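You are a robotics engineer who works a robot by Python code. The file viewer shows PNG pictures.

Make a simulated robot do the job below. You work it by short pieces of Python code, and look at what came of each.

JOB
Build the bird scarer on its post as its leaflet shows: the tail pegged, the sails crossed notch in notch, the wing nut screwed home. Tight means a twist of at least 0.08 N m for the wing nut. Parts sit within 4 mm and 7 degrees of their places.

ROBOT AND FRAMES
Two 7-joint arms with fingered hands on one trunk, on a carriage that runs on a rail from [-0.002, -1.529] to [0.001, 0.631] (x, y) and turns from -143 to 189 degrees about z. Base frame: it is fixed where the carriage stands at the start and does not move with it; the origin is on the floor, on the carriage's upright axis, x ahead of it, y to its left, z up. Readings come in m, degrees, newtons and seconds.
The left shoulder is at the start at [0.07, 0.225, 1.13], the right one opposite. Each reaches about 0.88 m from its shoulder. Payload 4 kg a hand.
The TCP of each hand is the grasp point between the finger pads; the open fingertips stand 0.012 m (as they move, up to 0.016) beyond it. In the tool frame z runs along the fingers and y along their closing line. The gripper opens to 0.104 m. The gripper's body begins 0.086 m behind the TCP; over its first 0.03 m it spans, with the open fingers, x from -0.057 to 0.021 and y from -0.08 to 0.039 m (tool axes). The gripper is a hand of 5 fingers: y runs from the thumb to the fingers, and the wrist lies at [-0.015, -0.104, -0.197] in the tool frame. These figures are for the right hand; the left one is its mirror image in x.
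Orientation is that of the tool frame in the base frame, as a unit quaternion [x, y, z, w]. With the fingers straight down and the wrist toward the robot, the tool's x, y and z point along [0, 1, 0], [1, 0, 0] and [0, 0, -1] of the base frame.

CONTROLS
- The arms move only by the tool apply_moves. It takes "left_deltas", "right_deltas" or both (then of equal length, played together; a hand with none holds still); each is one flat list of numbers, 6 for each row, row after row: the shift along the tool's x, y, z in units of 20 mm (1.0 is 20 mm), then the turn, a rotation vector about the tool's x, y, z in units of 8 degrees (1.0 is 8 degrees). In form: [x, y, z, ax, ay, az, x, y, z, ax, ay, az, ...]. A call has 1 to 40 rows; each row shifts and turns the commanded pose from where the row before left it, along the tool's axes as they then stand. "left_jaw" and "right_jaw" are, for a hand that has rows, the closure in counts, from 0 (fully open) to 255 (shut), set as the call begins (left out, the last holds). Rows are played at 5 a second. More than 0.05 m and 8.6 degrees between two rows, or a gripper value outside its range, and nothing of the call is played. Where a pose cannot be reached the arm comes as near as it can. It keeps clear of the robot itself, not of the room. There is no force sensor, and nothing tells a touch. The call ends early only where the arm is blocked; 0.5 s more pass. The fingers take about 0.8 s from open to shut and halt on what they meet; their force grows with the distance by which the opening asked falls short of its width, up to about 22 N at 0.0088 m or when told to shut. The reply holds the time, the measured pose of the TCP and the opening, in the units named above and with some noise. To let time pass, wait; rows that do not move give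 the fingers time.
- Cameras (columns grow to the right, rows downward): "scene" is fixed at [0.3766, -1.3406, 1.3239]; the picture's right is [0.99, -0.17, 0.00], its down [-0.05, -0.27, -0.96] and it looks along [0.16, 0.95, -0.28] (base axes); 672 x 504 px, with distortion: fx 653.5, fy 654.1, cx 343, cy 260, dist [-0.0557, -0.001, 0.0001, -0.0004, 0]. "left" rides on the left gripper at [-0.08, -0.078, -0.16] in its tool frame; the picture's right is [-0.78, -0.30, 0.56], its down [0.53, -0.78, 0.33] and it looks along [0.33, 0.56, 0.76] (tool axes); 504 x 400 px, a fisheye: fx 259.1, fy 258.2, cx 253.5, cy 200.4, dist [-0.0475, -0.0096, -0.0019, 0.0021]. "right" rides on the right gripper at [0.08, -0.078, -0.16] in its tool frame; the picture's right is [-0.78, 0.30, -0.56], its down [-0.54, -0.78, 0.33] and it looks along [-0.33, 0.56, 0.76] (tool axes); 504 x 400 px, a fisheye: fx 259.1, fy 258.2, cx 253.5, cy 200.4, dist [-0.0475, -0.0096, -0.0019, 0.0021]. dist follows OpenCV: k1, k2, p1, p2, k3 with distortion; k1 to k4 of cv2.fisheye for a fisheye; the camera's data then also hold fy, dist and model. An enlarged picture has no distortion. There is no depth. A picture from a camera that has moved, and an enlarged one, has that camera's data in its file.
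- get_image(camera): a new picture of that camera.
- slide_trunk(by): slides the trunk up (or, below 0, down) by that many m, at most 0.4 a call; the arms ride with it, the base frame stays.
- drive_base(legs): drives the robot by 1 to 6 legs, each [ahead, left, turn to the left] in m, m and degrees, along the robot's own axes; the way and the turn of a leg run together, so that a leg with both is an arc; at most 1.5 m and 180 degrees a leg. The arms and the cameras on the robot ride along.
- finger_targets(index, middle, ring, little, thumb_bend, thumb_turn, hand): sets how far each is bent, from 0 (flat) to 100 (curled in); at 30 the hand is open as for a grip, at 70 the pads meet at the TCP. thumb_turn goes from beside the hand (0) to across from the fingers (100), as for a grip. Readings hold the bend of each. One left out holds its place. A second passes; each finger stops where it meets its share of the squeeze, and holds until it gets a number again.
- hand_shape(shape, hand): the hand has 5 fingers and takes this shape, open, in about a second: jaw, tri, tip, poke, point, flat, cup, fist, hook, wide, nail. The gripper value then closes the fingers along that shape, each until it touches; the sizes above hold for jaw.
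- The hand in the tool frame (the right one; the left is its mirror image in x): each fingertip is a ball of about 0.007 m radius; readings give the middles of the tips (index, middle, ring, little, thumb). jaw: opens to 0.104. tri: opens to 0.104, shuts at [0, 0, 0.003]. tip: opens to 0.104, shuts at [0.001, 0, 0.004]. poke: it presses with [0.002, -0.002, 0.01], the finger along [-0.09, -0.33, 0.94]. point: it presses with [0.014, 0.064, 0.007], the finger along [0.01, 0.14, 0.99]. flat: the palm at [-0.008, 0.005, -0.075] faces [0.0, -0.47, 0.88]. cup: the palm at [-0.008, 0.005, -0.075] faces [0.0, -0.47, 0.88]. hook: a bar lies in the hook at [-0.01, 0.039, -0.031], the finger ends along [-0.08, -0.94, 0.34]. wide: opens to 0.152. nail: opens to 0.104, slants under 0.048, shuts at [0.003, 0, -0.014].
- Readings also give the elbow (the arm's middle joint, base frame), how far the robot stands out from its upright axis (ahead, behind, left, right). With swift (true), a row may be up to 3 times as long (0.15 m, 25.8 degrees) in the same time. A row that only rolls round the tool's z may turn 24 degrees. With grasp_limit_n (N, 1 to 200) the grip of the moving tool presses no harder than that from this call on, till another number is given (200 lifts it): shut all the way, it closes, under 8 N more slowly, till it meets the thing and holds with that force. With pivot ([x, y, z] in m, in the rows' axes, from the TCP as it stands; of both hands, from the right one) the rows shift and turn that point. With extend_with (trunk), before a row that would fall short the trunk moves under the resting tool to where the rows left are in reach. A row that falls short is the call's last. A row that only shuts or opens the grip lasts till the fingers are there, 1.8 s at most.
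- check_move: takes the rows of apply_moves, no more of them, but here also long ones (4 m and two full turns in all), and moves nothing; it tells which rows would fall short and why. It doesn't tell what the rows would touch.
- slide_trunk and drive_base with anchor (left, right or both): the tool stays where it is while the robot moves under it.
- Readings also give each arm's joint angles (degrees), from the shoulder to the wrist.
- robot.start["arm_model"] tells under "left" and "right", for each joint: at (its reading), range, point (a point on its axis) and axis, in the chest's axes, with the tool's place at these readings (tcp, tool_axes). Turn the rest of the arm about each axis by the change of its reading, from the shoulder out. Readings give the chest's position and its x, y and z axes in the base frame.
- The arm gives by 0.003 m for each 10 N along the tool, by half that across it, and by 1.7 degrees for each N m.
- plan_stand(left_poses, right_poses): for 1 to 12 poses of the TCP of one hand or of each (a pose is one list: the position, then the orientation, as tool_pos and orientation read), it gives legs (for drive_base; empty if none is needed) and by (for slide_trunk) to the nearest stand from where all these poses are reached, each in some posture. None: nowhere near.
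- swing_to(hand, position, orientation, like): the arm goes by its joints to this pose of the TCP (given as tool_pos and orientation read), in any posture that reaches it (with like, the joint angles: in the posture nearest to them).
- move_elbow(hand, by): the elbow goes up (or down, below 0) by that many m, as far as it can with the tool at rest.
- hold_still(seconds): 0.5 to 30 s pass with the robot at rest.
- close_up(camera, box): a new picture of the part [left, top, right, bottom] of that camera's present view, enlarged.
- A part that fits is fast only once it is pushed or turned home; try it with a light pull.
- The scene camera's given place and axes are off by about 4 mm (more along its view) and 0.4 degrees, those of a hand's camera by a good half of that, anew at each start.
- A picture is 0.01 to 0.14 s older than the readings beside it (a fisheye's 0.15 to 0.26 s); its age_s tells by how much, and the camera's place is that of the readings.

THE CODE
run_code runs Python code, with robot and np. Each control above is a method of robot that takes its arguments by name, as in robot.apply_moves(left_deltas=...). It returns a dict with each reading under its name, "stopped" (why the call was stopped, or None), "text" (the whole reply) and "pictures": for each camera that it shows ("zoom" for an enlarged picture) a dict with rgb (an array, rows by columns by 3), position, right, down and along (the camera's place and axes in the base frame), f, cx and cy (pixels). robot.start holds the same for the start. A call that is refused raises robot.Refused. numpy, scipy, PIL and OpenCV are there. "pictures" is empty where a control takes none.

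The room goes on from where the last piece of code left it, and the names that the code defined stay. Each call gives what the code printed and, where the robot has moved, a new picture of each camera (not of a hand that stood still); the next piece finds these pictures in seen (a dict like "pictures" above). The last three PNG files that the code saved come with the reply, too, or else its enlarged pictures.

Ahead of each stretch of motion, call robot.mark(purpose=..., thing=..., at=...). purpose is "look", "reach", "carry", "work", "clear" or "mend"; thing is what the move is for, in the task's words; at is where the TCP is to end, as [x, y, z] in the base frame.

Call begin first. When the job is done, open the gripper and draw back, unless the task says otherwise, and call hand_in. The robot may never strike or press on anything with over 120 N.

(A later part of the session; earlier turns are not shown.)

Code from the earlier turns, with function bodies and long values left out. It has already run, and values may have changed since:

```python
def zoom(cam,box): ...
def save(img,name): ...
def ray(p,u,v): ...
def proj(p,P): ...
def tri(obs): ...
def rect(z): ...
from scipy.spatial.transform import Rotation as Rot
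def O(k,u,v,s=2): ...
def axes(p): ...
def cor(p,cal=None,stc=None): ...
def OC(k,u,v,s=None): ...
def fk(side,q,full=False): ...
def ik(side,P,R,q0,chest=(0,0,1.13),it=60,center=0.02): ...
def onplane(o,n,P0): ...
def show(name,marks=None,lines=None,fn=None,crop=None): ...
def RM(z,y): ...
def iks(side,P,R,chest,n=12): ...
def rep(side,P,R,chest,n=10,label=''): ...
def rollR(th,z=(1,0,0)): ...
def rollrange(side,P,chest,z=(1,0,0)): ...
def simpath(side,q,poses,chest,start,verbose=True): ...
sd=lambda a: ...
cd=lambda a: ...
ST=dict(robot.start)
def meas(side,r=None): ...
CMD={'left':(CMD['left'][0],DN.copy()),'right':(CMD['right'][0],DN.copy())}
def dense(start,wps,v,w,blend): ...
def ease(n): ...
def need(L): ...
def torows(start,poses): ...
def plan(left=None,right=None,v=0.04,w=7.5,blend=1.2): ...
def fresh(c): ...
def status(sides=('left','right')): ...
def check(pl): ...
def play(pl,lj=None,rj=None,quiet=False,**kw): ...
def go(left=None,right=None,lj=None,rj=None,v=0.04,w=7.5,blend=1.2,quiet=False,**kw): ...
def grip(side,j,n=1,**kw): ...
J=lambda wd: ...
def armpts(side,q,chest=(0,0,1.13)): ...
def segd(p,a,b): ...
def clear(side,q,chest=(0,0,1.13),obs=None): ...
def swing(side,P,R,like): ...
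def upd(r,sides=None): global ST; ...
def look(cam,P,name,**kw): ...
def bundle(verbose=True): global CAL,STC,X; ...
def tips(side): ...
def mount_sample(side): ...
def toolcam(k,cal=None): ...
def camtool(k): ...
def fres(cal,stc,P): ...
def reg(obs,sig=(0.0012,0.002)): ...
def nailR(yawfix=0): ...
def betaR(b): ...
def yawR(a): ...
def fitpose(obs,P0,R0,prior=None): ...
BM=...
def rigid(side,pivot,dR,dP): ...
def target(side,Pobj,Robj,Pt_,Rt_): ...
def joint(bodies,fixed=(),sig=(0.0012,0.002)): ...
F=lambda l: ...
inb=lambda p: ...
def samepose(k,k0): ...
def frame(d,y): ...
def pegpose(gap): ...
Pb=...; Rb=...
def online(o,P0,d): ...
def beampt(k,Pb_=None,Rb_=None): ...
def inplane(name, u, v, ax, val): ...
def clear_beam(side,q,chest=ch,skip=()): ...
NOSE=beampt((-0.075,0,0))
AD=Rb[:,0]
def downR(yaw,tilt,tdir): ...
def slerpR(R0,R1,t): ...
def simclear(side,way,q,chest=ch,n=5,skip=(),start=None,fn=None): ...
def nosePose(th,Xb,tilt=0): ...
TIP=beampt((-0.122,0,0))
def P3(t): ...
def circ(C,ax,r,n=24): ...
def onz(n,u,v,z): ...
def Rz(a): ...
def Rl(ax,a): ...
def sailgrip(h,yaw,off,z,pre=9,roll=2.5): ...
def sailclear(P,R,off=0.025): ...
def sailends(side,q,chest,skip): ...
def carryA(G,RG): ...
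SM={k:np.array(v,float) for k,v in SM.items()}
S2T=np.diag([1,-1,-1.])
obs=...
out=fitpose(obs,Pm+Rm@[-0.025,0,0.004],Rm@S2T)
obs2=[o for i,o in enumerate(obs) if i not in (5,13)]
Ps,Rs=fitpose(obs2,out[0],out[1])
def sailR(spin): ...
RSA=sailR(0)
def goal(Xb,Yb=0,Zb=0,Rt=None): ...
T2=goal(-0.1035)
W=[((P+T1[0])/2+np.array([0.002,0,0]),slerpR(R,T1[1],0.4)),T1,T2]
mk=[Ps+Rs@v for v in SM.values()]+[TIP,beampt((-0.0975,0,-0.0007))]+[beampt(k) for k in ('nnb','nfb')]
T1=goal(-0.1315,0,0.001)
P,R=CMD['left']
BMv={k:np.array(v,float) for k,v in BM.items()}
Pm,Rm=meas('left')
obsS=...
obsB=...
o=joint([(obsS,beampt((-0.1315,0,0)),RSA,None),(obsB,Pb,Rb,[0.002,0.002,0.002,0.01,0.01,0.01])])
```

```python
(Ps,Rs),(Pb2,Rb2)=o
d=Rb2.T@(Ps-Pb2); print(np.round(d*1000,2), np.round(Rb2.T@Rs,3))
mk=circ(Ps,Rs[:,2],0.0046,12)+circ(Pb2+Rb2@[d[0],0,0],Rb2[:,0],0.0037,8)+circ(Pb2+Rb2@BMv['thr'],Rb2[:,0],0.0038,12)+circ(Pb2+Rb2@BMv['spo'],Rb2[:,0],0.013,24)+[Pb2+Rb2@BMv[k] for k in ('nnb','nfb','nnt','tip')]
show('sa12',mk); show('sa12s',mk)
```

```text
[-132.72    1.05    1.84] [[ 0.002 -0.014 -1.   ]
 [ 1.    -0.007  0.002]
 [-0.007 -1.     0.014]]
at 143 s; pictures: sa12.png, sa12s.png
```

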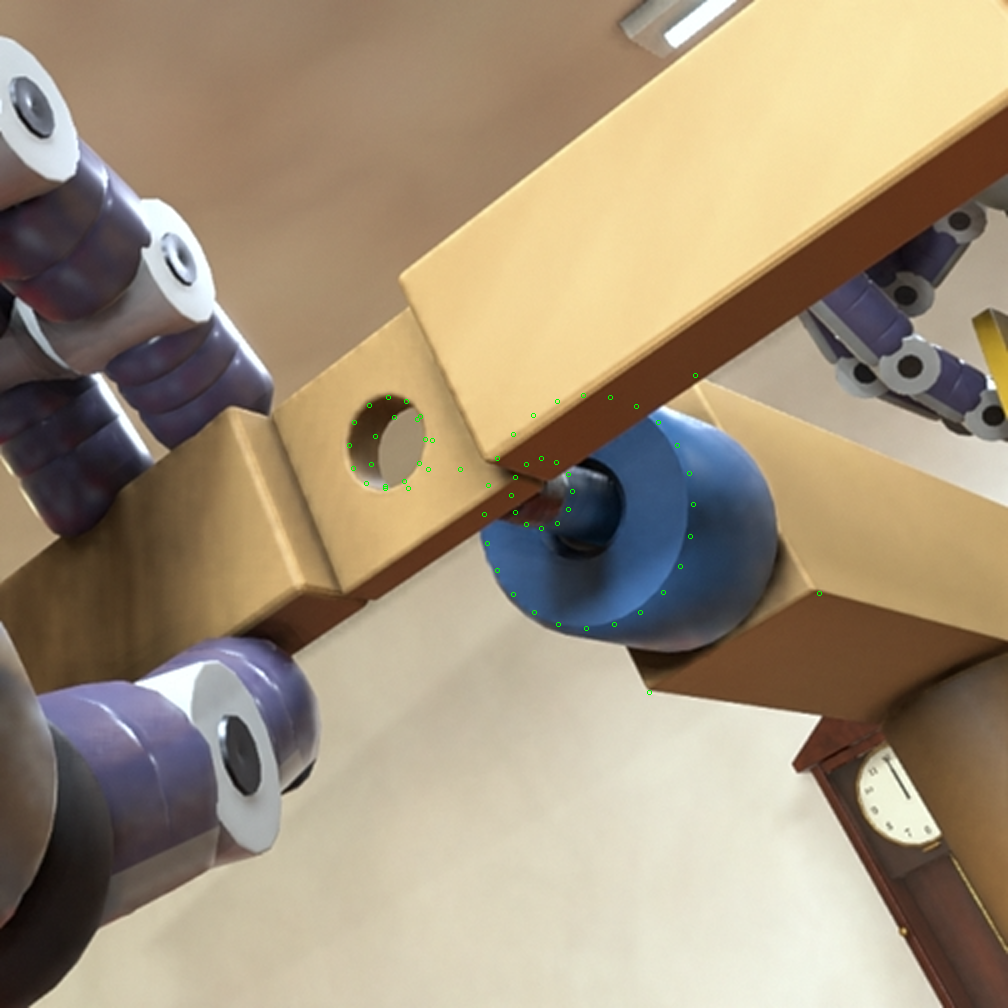

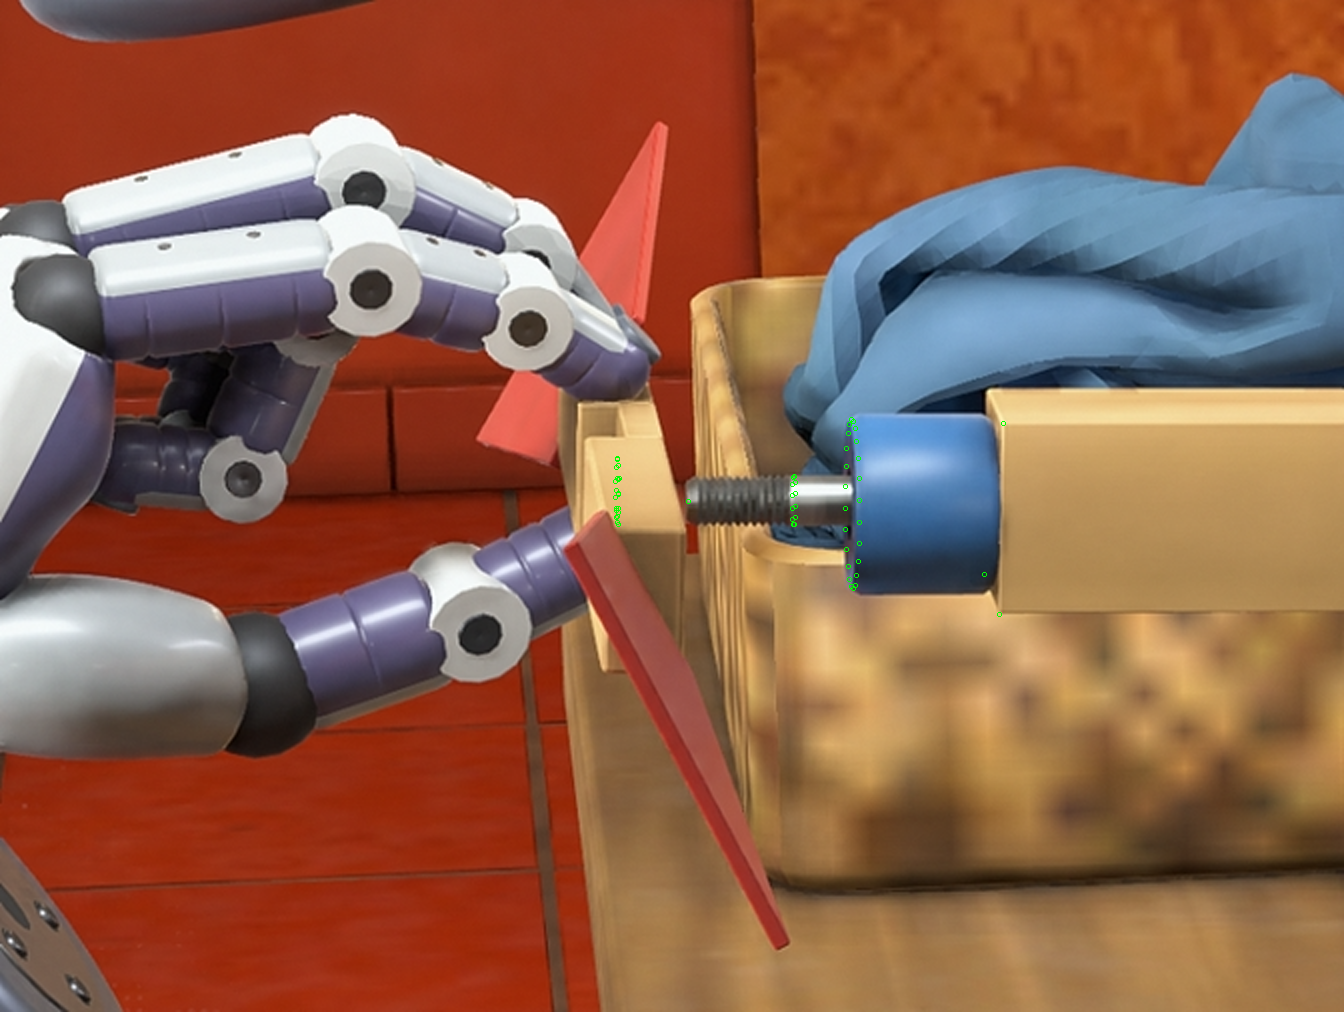

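```python
P,R=CMD['left']
P1=P+Rb@np.array([0.004,-0.001,-0.0018])
go(left=[(P1,R)],v=0.003)
look('left',TIP,'sa13',mag=4)
look('scene',TIP,'sa13s',mag=6)
```

```text
left P [ 0.4096 -0.1467  1.0411] dP mm [-1.1 -0.1  0.6] dR [-0.1 -0.1 -0.1] w 0.0162 q [  36.  -10.  -90.  101.   88.   96. -118.] elb [0.2619, 0.1441, 0.8632]
t 143.9 chest [-0.0, -0.0004, 1.1304] stopped None
at 144 s; pictures: scene, left, sa13.png, sa13s.png
```

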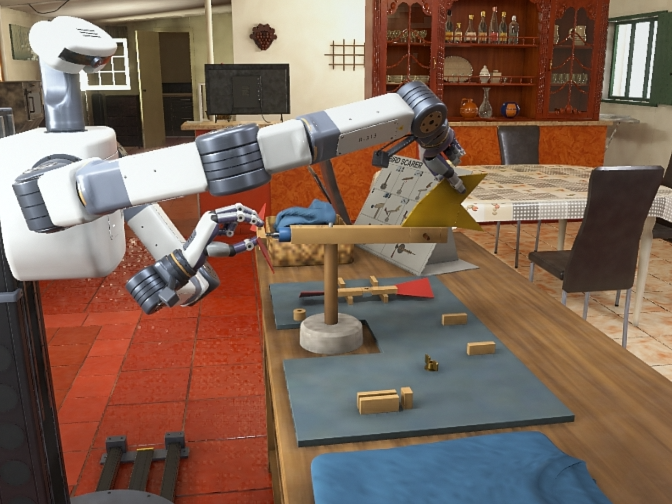

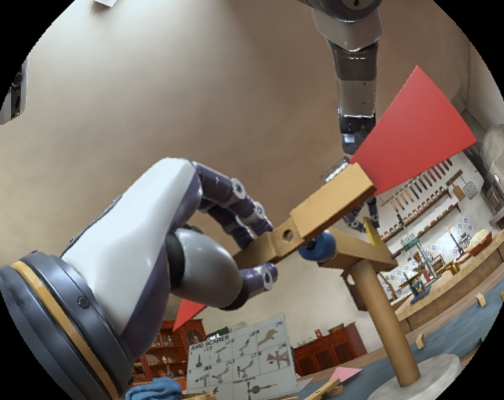

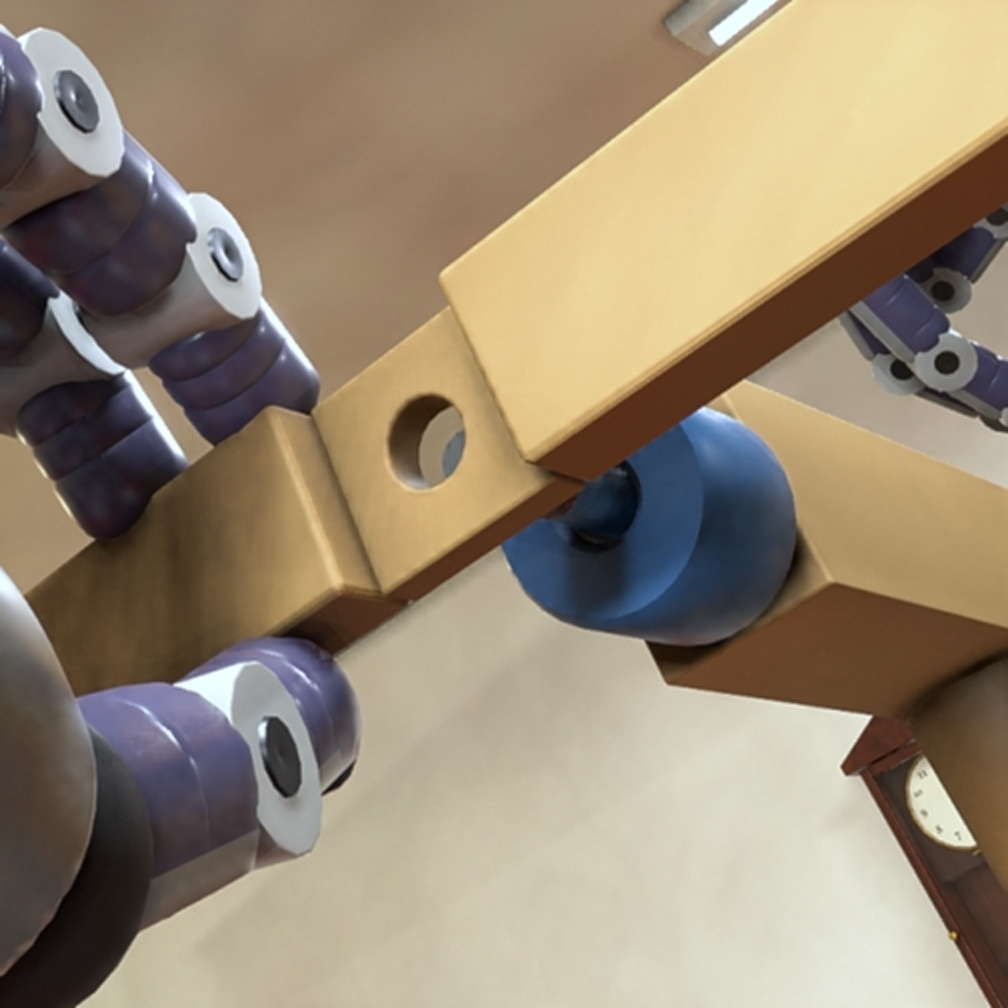

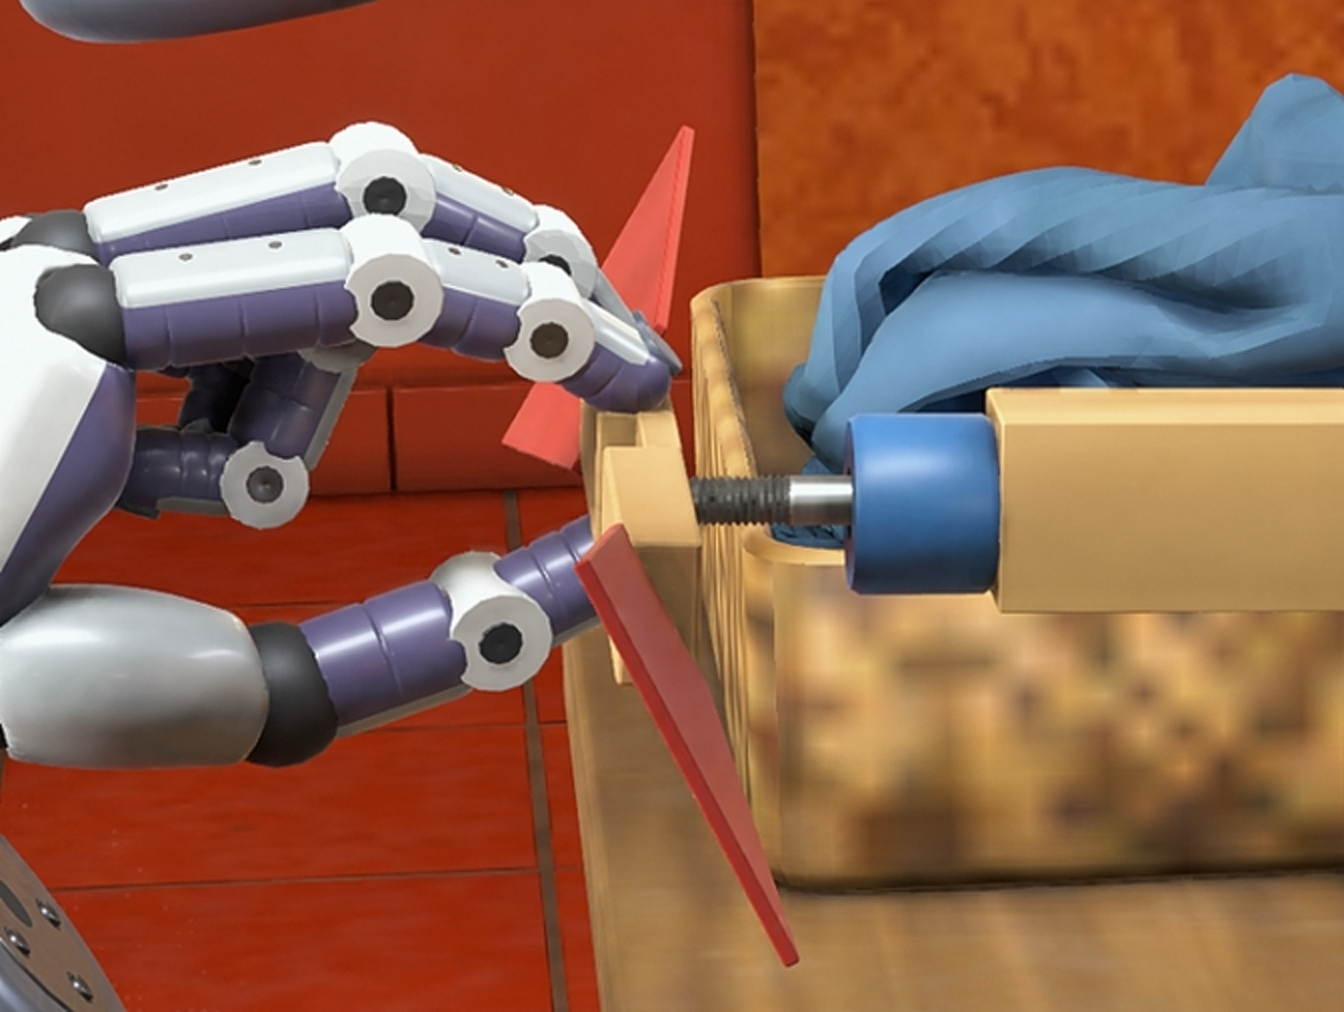

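```python
P,R=CMD['left']
P1=P+Rb@np.array([0.009,0,-0.0003])
go(left=[(P1,R)],v=0.003)
look('left',TIP,'sa14',mag=4)
look('scene',TIP,'sa14s',mag=6)
```

```text
left P [ 0.4206 -0.1453  1.0407] dP mm [0.9 1.1 0.8] dR [-0. -0. -0.] w 0.0162 q [  36.  -10.  -88.  100.   88.   95. -116.] elb [0.2669, 0.1478, 0.8635]
t 145.2 chest [0.0001, -0.0003, 1.1304] stopped None
at 145 s; pictures: scene, left, sa14.png, sa14s.png
```

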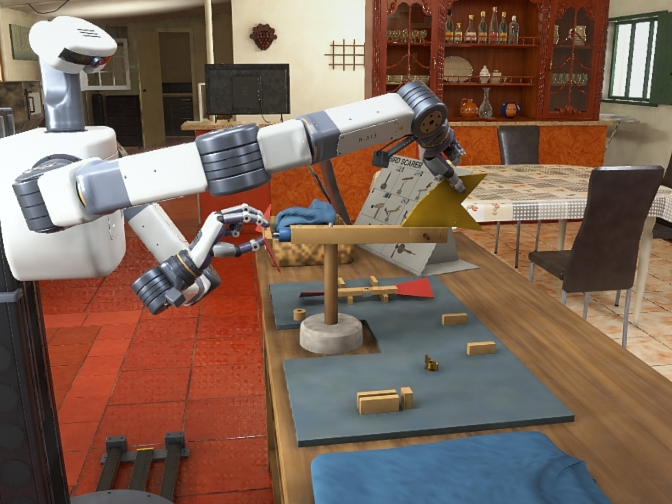

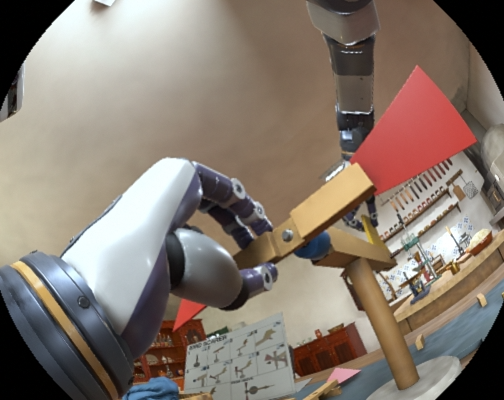

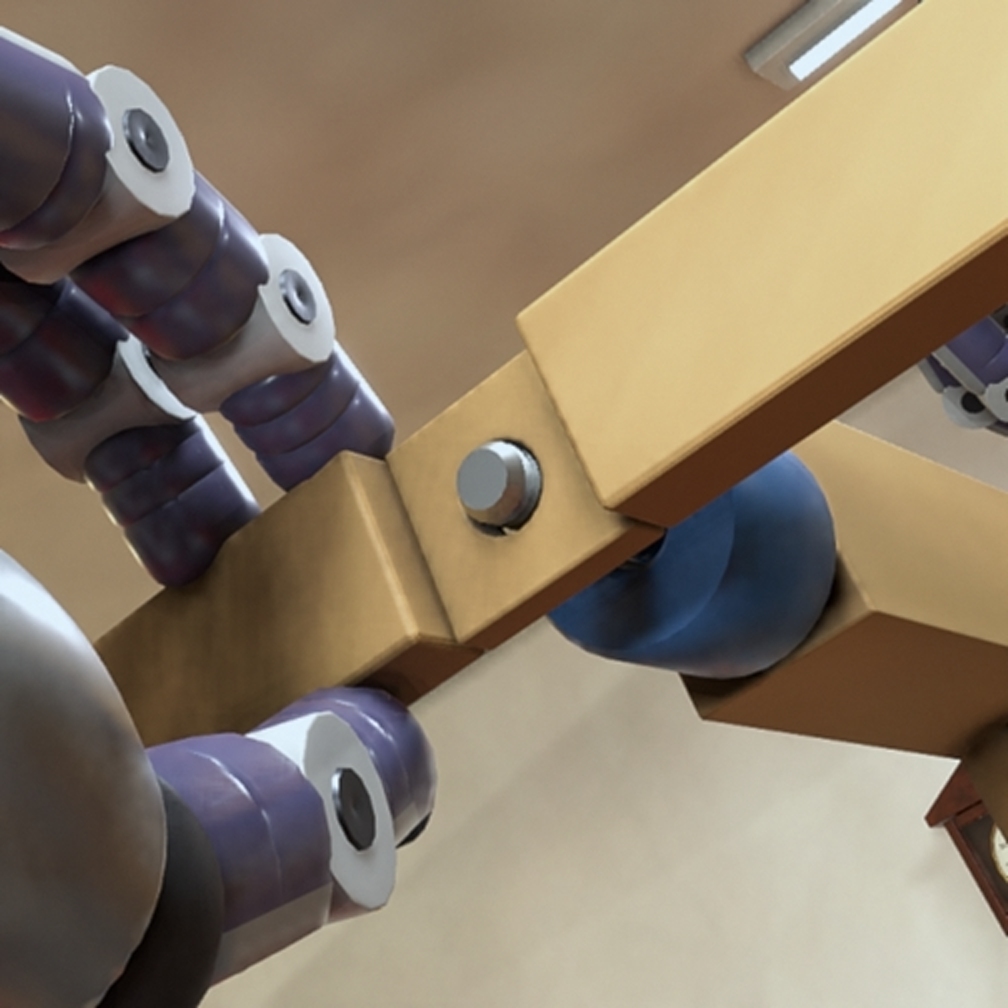

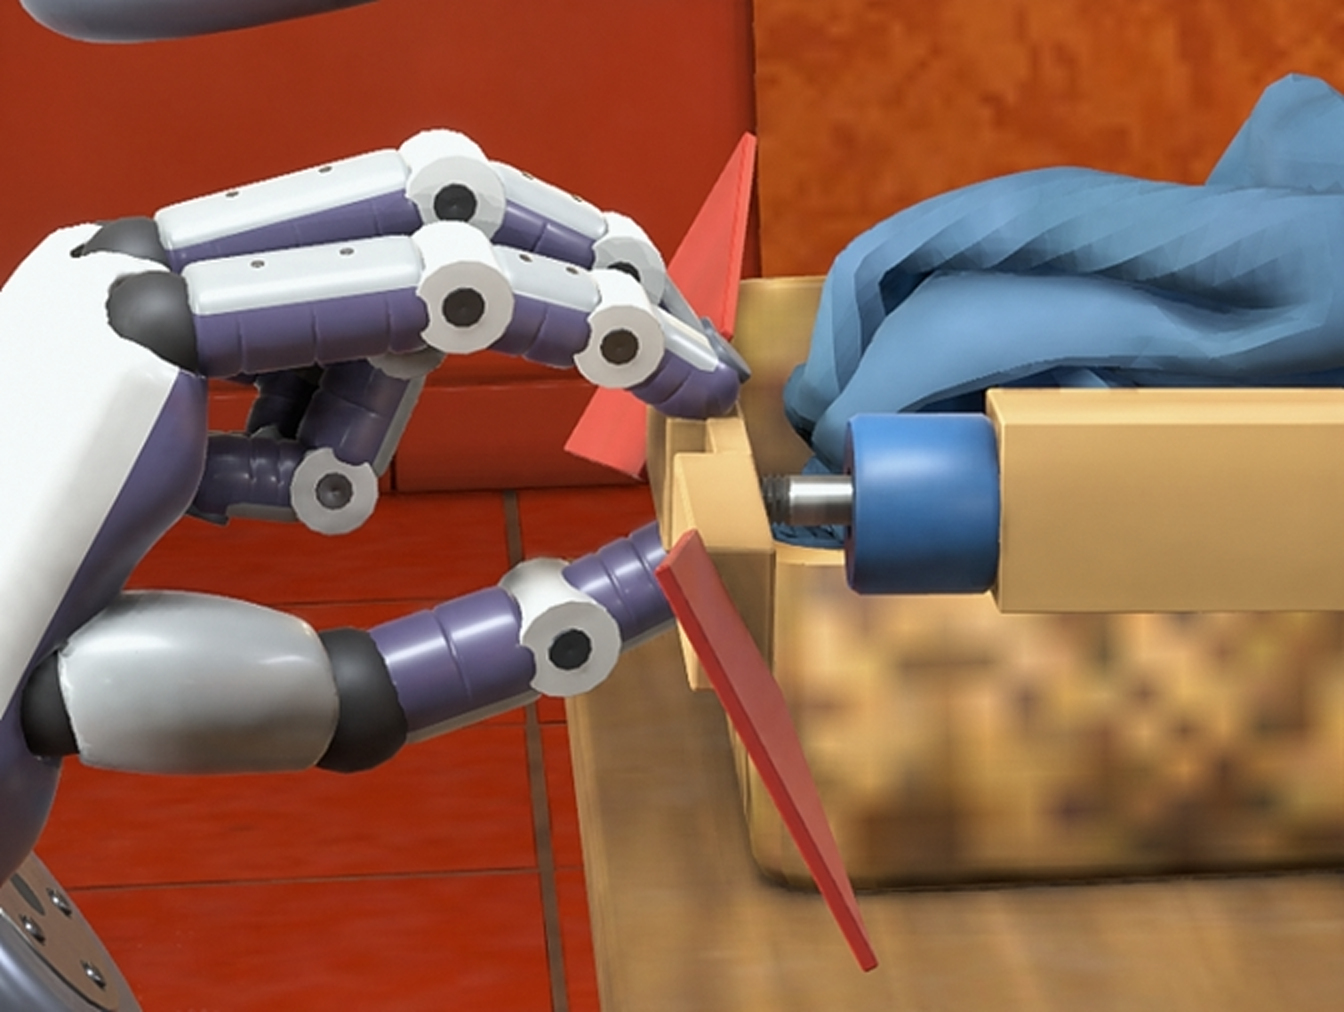

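```python
P,R=CMD['left']
P1=P+Rb@np.array([0.0168,0,0.0])
go(left=[(P1,R)],v=0.0045)
look('left',TIP+0.01*AD,'sa15',mag=4)
look('scene',TIP,'sa15s',mag=6)
```

```text
left P [ 0.4359 -0.1466  1.0402] dP mm [-0.6 -0.4  0.9] dR [-0.1 -0.1 -0. ] w 0.0166 q [  37.   -9.  -87.   98.   89.   93. -114.] elb [0.2715, 0.1499, 0.8651]
t 146.5 chest [-0.0002, -0.0003, 1.1304] stopped None
at 147 s; pictures: scene, left, sa15.png, sa15s.png
```

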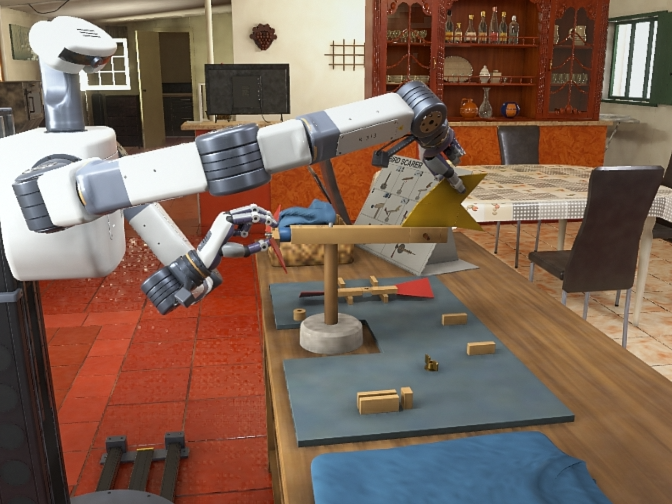

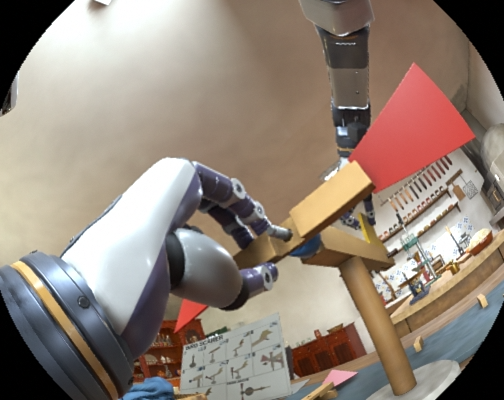

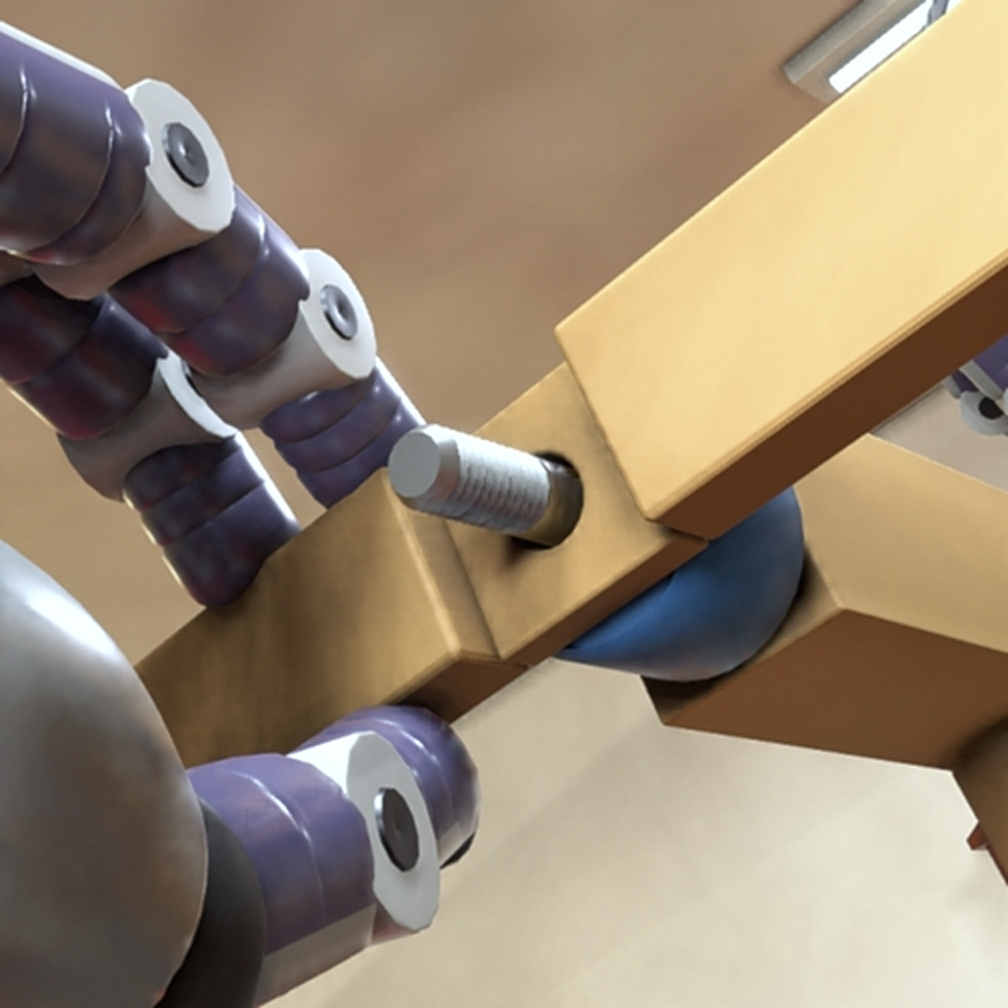

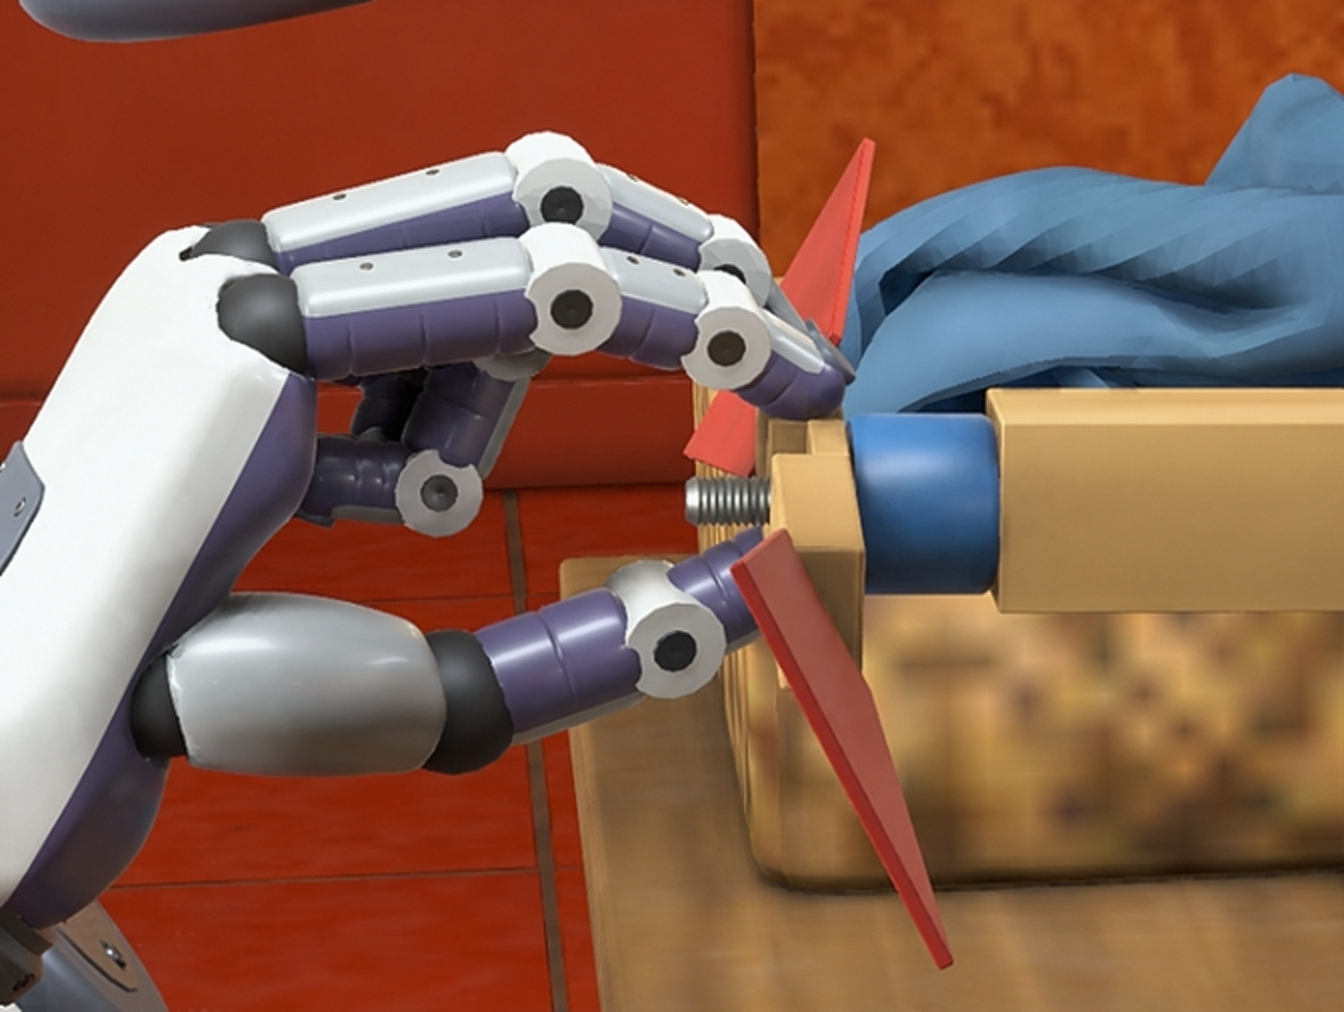

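```python
robot.mark(purpose='clear',thing='first sail',at=[0.40,-0.146,1.04])
grip('left',J(0.032),grasp_limit_n=5)
print(ST['left_fingertips'])
look('left',TIP+0.01*AD,'sa16',mag=4)
look('scene',TIP,'sa16s',mag=6)
```

```text
left P [ 0.4368 -0.1456  1.0405] dP mm [0.3 0.6 1.2] dR [-0. -0. -0.] w 0.0307 q [  37.   -9.  -87.   98.   89.   93. -114.] elb [0.2715, 0.1499, 0.8651]
t 147.9 chest [-0.0, -0.0004, 1.1304] stopped None
[[-0.0085, 0.0232, 0.0047], [0.0087, 0.0232, 0.0046], [0.0248, -0.0075, -0.0555], [0.0373, -0.0069, -0.0646], [0.0001, -0.024, 0.0036]]
at 148 s; pictures: scene, left, sa16.png, sa16s.png
```

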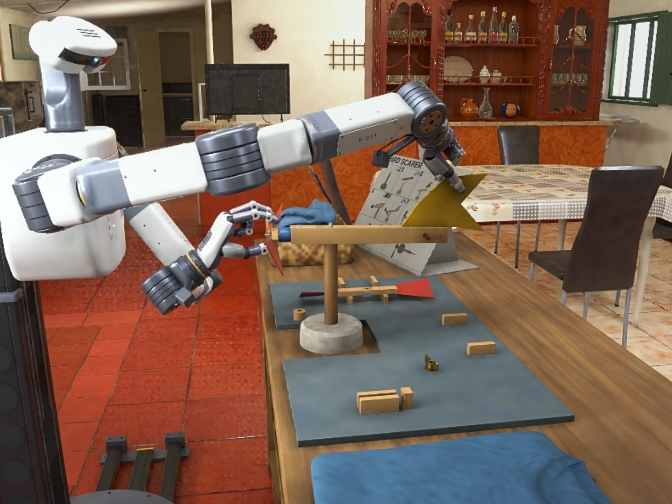

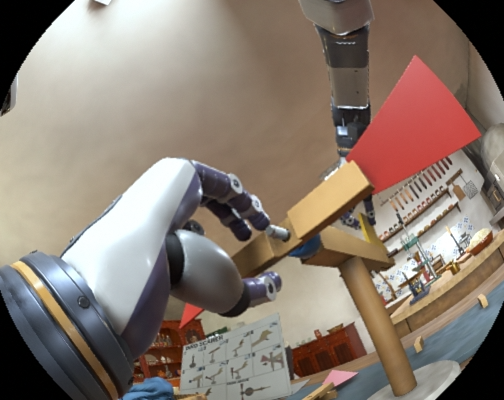

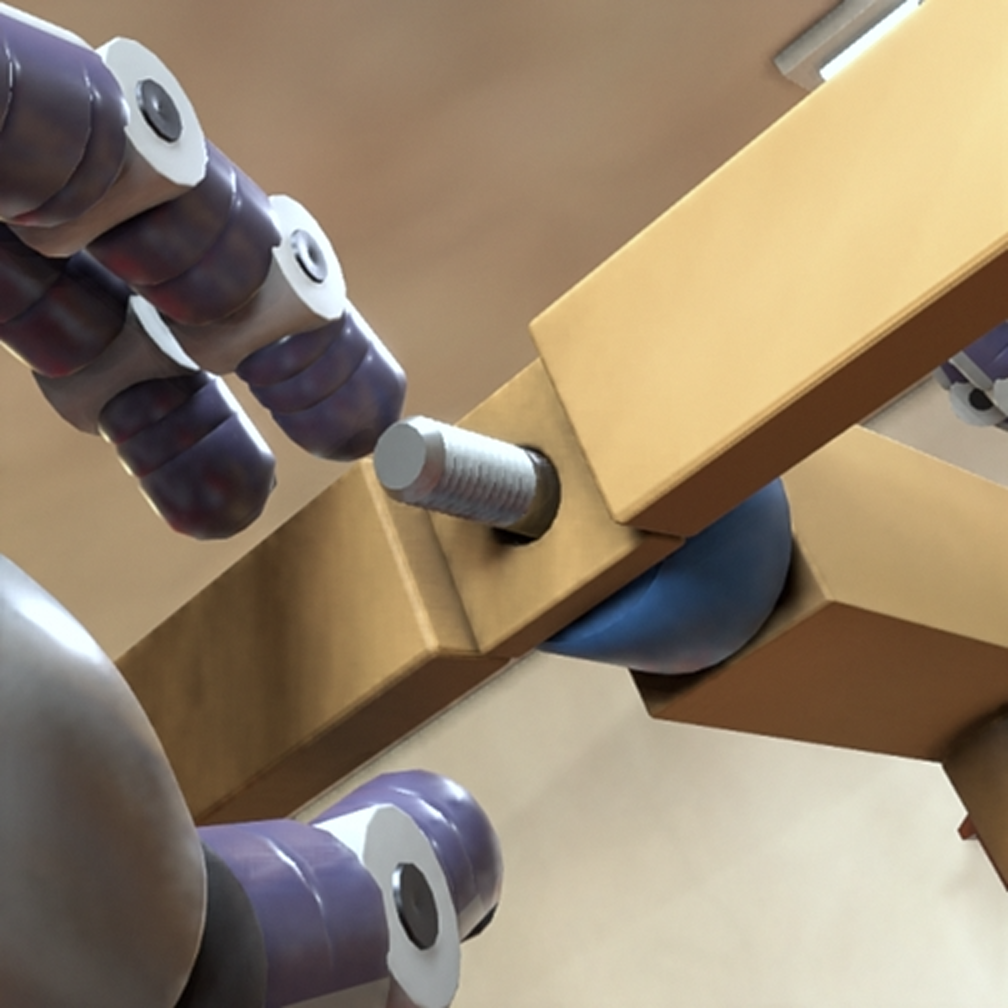

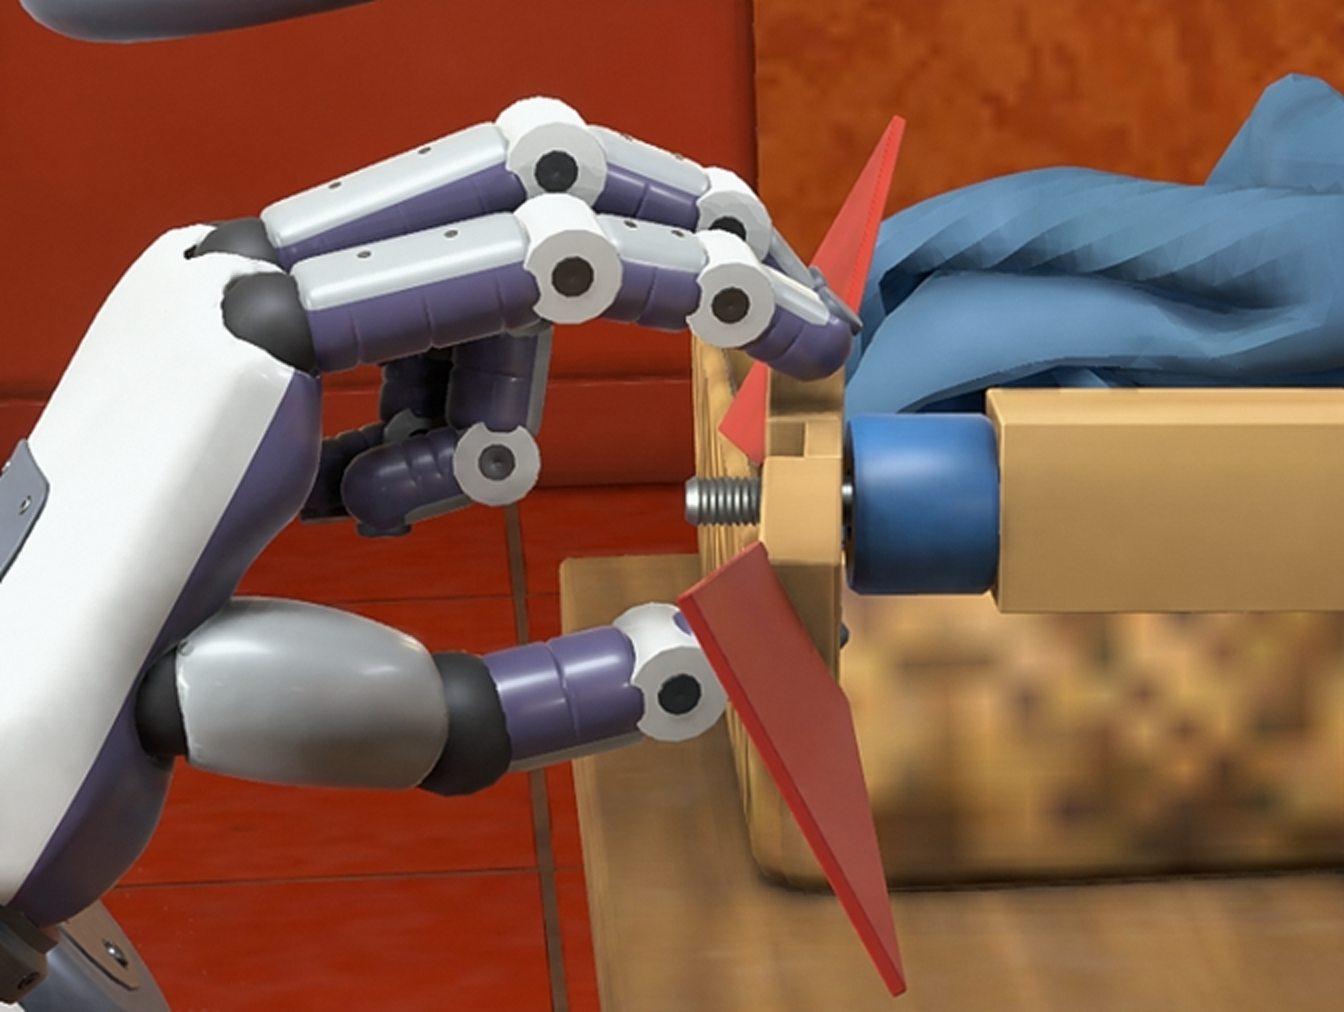

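```python
def handsph(side,w=0.03):
    h=w/2+0.008
    S=[((-0.009,h,0.004),0.009),((0.009,h,0.004),0.009),((-0.009,h+0.014,-0.015),0.011),((0.009,h+0.014,-0.015),0.011),((-0.009,h+0.02,-0.04),0.012),((0.009,h+0.02,-0.04),0.012),
       ((-0.009,0.03,-0.088),0.016),((0.02,0.03,-0.09),0.016),((0.045,0.02,-0.095),0.014),((0.03,0.015,-0.04),0.012),((0.045,0.015,-0.05),0.012),
       ((0,-h,0.003),0.009),((0,-h-0.013,-0.022),0.012),((0,-h-0.018,-0.07),0.018),((0.012,-0.03,-0.13),0.042),((0.015,-0.104,-0.197),0.055),((-0.085,-0.085,-0.17),0.028)]
    m=np.array([1 if side=='left' else -1,1,1])
    return [(np.array(p)*m,r) for p,r in S]
def sailsph(off):
    return [(np.array([s-off,0,0.004+0.14*(s-off)]),0.013 if abs(s)<=0.07 else 0.013+0.24*(abs(s)-0.07)) for s in np.linspace(-0.15,0.15,13)]
HUB=beampt((-0.104,0,0))
def obst(p,withB=False):
    d={'beam':segd(p,beampt((-0.09,0,0)),beampt((0.225,0,0)))-0.019,'axle':segd(p,TIP,NOSE)-0.004,
       'post':segd(p,np.array([0.5444,-0.1695,0.86]),np.array([0.5444,-0.1695,1.03]))-0.013,
       'base':np.hypot(max(0,np.hypot(p[0]-0.5444,p[1]+0.1695)-0.063),max(0,p[2]-0.86)),
       'holder':np.linalg.norm(p-[0.493,-0.069,0.84])-0.018,
       'table':np.hypot(max(0,0.42-p[0]),max(0,p[2]-0.831)),
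       'trunk':np.hypot(max(0,p[0]-0.115),max(0,abs(p[1])-0.17))}
    for nm,ax in ((('A',Rb[:,1]),('B',Rb[:,2])) if withB else (('A',Rb[:,1]),)):
        s=np.clip((p-HUB)@ax,-0.145,0.145); d[nm]=np.linalg.norm(p-HUB-s*ax)-(0.013+0.24*max(0,abs(s)-0.07))
    return d
def pathclear(pl,side,sph,withB=False,ign=()):
    sh=np.array([0.07,0.225 if side=='left' else -0.225,ST['chest position'][2]])
    for P,R in pl[side]:
        best=(9,'',0)
        for i,(l,r) in enumerate(sph):
            for k,v in obst(P+R@l,withB).items():
                if k not in ign and v-r<best[0]: best=(round(float(v-r),3),k,i)
        w=P+R@(np.array([0.015 if side=='left' else -0.015,-0.104,-0.197]))
        print(np.round(P,3),best,'wrist',np.round(w,2),round(float(np.linalg.norm(w-sh)),3))
hB=np.array([0.6527,0.0222])
print(onz('sb0',500,543,0.8598),onz('sb0',773,296,0.8598),onz('sb0',826,363,0.8598),onz('sb0',529,475,0.8598),onz('sb0',563,546,0.8598))
GB,RGB=sailgrip(hB+[0.001,0],-0.5,0.030,0.8553)
P,R=CMD['left']
HB=GB+np.array([-0.006,0,0.035])
W=[(P-AD*0.035,R),(np.array([0.385,-0.09,0.985]),Rz(-22)@R),(np.array([0.43,0.0,0.94]),slerpR(Rz(-25)@R,RGB,0.17)),(np.array([0.57,0.04,0.94]),slerpR(Rz(-25)@R,RGB,0.62)),(HB,RGB)]
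pl=plan(left=W); pathclear(pl,'left',handsph('left',0.045)); check(pl)
```

```text
[0.6523 0.0233 0.8598] [0.5832 0.0146 0.8598] [0.5824 0.0354 0.8598] [0.6407 0.0133 0.8598] [0.6408 0.0337 0.8598]
[ 0.416 -0.146  1.039] (0.014, 'A', 0) wrist [ 0.22 -0.16  0.94] 0.453
[ 0.401 -0.133  1.027] (0.016, 'A', 0) wrist [ 0.2  -0.13  0.93] 0.428
[ 0.393 -0.116  1.01 ] (0.02, 'A', 1) wrist [ 0.19 -0.09  0.91] 0.403
[ 0.391 -0.095  0.993] (0.02, 'A', 1) wrist [ 0.2  -0.04  0.9 ] 0.378
[ 0.397 -0.07   0.976] (0.017, 'A', 1) wrist [0.21 0.   0.89] 0.355
[ 0.41  -0.039  0.96 ] (0.008, 'A', 3) wrist [0.22 0.05 0.89] 0.334
[ 0.427 -0.014  0.948] (0.007, 'A', 3) wrist [0.24 0.1  0.89] 0.32
[0.447 0.003 0.941] (0.008, 'A', 4) wrist [0.27 0.13 0.91] 0.313
[0.468 0.011 0.94 ] (0.006, 'A', 4) wrist [0.3  0.15 0.93] 0.312
[0.49  0.017 0.94 ] (0.013, 'A', 4) wrist [0.33 0.17 0.95] 0.318
[0.511 0.023 0.94 ] (0.025, 'A', 6) wrist [0.36 0.18 0.98] 0.331
[0.533 0.029 0.94 ] (0.035, 'A', 6) wrist [0.39 0.19 1.  ] 0.351
[0.555 0.035 0.939] (0.05, 'A', 6) wrist [0.43 0.2  1.02] 0.377
[0.575 0.037 0.936] (0.068, 'A', 6) wrist [0.47 0.2  1.04] 0.408
[0.596 0.035 0.929] (0.073, 'table', 11) wrist [0.5  0.2  1.05] 0.442
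[0.615 0.032 0.921] (0.068, 'table', 11) wrist [0.54 0.19 1.07] 0.478
[0.635 0.028 0.912] (0.062, 'table', 11) wrist [0.58 0.17 1.07] 0.516
[0.654 0.025 0.904] (0.056, 'table', 11) wrist [0.62 0.16 1.08] 0.555
[0.669 0.022 0.898] (0.052, 'table', 11) wrist [0.65 0.14 1.09] 0.585
[0.677 0.021 0.894] (0.05, 'table', 0) wrist [0.66 0.13 1.09] 0.601
every row is in reach
left fingertips at the last pose, as now bent (base frame): [[0.669, -0.003, 0.891], [0.687, -0.003, 0.894], [0.693, 0.03, 0.955], [0.704, 0.03, 0.964], [0.678, 0.044, 0.892]]
at 148 s; pictures: scene
```

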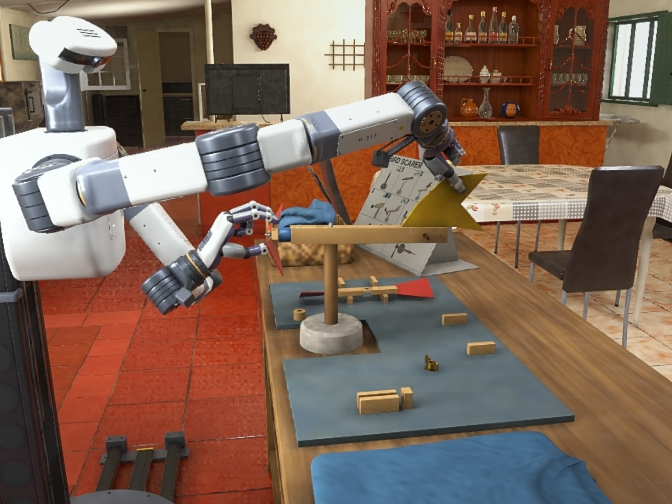

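```python
W=[(P-AD*0.04,R),(np.array([0.385,-0.085,0.975]),Rz(-24)@R),(np.array([0.42,0.03,0.925]),slerpR(Rz(-35)@R,RGB,0.12)),(np.array([0.56,0.08,0.93]),slerpR(Rz(-35)@R,RGB,0.6)),(HB,RGB)]
pl=plan(left=W); pathclear(pl,'left',handsph('left',0.045)); check(pl)
WOUT=W
RSB=sailR(0)
print(np.round(RSB,2))
for s in (90,-90): print(s,np.round(sailR(s)[:,0],2))
S_in_T=RGB.T@Rz(-0.5)   # sail axes in tool
RBN=sailR(90)@S_in_T.T; PBN=beampt((-0.155,0,0))+sailR(90)[:,0]*0.03
print(PBN,np.round(RBN,2))
def carryB(G,RG):
    Ra=Rz(-40)@Rot.from_rotvec(AD*np.radians(-55)).as_matrix()@RBN
    Rb_=Rz(-20)@Rot.from_rotvec(AD*np.radians(-30)).as_matrix()@RBN
    return [(G+np.array([-0.003,0.005,0.04]),RG),(np.array([0.57,0.10,0.99]),slerpR(RG,Ra,0.5)),(np.array([0.42,0.07,1.03]),Ra),(np.array([0.375,-0.06,1.06]),Rb_),(PBN,RBN)]
save=CMD['left']; CMD['left']=(GB,RGB)
pl=plan(left=carryB(GB,RGB)); CMD['left']=save
pathclear(pl,'left',handsph('left',0.016)+sailsph(0.03))
```

```text
[ 0.415 -0.146  1.04 ] (0.015, 'A', 0) wrist [ 0.22 -0.16  0.94] 0.454
[ 0.4   -0.134  1.027] (0.018, 'A', 0) wrist [ 0.2  -0.13  0.93] 0.43
[ 0.391 -0.118  1.011] (0.022, 'A', 1) wrist [ 0.19 -0.09  0.91] 0.406
[ 0.389 -0.099  0.991] (0.024, 'A', 1) wrist [ 0.19 -0.05  0.89] 0.384
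[ 0.391 -0.074  0.973] (0.024, 'A', 1) wrist [ 0.2  -0.    0.88] 0.364
[ 0.398 -0.043  0.957] (0.021, 'A', 3) wrist [0.21 0.05 0.87] 0.347
[ 0.408 -0.009  0.942] (0.025, 'A', 3) wrist [0.23 0.1  0.86] 0.334
[0.422 0.018 0.932] (0.036, 'A', 2) wrist [0.25 0.15 0.87] 0.328
[0.439 0.035 0.926] (0.043, 'A', 2) wrist [0.27 0.18 0.88] 0.326
[0.46  0.044 0.926] (0.043, 'A', 4) wrist [0.3 0.2 0.9] 0.325
[0.481 0.052 0.927] (0.045, 'A', 4) wrist [0.33 0.22 0.93] 0.331
[0.502 0.059 0.928] (0.054, 'A', 4) wrist [0.36 0.23 0.96] 0.343
[0.524 0.067 0.929] (0.065, 'table', 11) wrist [0.4  0.24 0.98] 0.361
[0.545 0.073 0.929] (0.067, 'table', 11) wrist [0.43 0.25 1.  ] 0.384
[0.567 0.073 0.926] (0.067, 'table', 11) wrist [0.47 0.25 1.03] 0.412
[0.588 0.066 0.921] (0.065, 'table', 11) wrist [0.51 0.23 1.04] 0.444
[0.609 0.055 0.915] (0.061, 'table', 11) wrist [0.54 0.21 1.06] 0.478
[0.631 0.044 0.908] (0.058, 'table', 11) wrist [0.58 0.19 1.07] 0.516
[0.652 0.033 0.902] (0.054, 'table', 11) wrist [0.62 0.17 1.08] 0.555
[0.668 0.025 0.897] (0.051, 'table', 11) wrist [0.65 0.14 1.08] 0.585
[0.677 0.021 0.894] (0.05, 'table', 0) wrist [0.66 0.13 1.09] 0.601
every row is in reach
left fingertips at the last pose, as now bent (base frame): [[0.669, -0.003, 0.891], [0.687, -0.003, 0.894], [0.693, 0.03, 0.954], [0.704, 0.03, 0.964], [0.678, 0.044, 0.891]]
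[[-0.01 -0.04 -1.  ]
 [ 1.   -0.   -0.01]
 [ 0.   -1.    0.04]]
90 [0.04 0.   1.  ]
-90 [-0.04 -0.   -1.  ]
[ 0.3907 -0.1718  1.0705] [[-0.12 -0.03  0.99]
 [-0.   -1.   -0.03]
 [ 0.99 -0.01  0.12]]
[0.681 0.023 0.88 ] (0.01, 'table', 17) wrist [0.67 0.14 1.07] 0.606
[0.669 0.033 0.903] (0.023, 'table', 17) wrist [0.64 0.16 1.09] 0.579
[0.653 0.044 0.921] (0.028, 'table', 17) wrist [0.61 0.18 1.09] 0.546
[0.636 0.056 0.936] (0.029, 'table', 17) wrist [0.58 0.21 1.09] 0.51
[0.618 0.068 0.951] (0.03, 'table', 17) wrist [0.55 0.23 1.09] 0.478
[0.6   0.08  0.965] (0.033, 'table', 17) wrist [0.51 0.25 1.08] 0.448
[0.582 0.09  0.979] (0.036, 'table', 17) wrist [0.48 0.27 1.07] 0.422
[0.561 0.095 0.99 ] (0.039, 'table', 17) wrist [0.45 0.28 1.05] 0.396
[0.538 0.094 0.998] (0.043, 'table', 17) wrist [0.42 0.28 1.04] 0.37
[0.514 0.089 1.005] (0.049, 'table', 17) wrist [0.39 0.28 1.01] 0.348
[0.49  0.084 1.011] (0.057, 'A', 2) wrist [0.37 0.27 0.99] 0.33
[0.466 0.079 1.018] (0.049, 'A', 22) wrist [0.34 0.26 0.97] 0.316
[0.442 0.073 1.024] (0.041, 'A', 22) wrist [0.32 0.25 0.95] 0.306
[0.423 0.059 1.031] (0.031, 'A', 23) wrist [0.3  0.23 0.95] 0.293
[0.409 0.036 1.038] (0.017, 'A', 23) wrist [0.28 0.2  0.95] 0.276
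[0.398 0.007 1.045] (0.004, 'A', 24) wrist [0.26 0.17 0.97] 0.259
[ 0.388 -0.023  1.051] (0.004, 'A', 11) wrist [0.24 0.13 0.98] 0.247
[ 0.381 -0.051  1.057] (0.014, 'A', 11) wrist [0.23 0.1  1.  ] 0.243
[ 0.378 -0.077  1.061] (0.024, 'A', 11) wrist [0.22 0.07 1.01] 0.247
[ 0.381 -0.1    1.064] (0.03, 'A', 11) wrist [0.21 0.04 1.02] 0.256
[ 0.384 -0.123  1.066] (0.028, 'A', 23) wrist [0.21 0.01 1.04] 0.272
[ 0.387 -0.146  1.068] (0.023, 'axle', 23) wrist [ 0.2  -0.02  1.05] 0.292
[ 0.389 -0.163  1.07 ] (0.014, 'axle', 23) wrist [ 0.2  -0.05  1.06] 0.31
[ 0.391 -0.172  1.07 ] (0.012, 'axle', 23) wrist [ 0.2  -0.06  1.06] 0.321
at 148 s; pictures: scene
```

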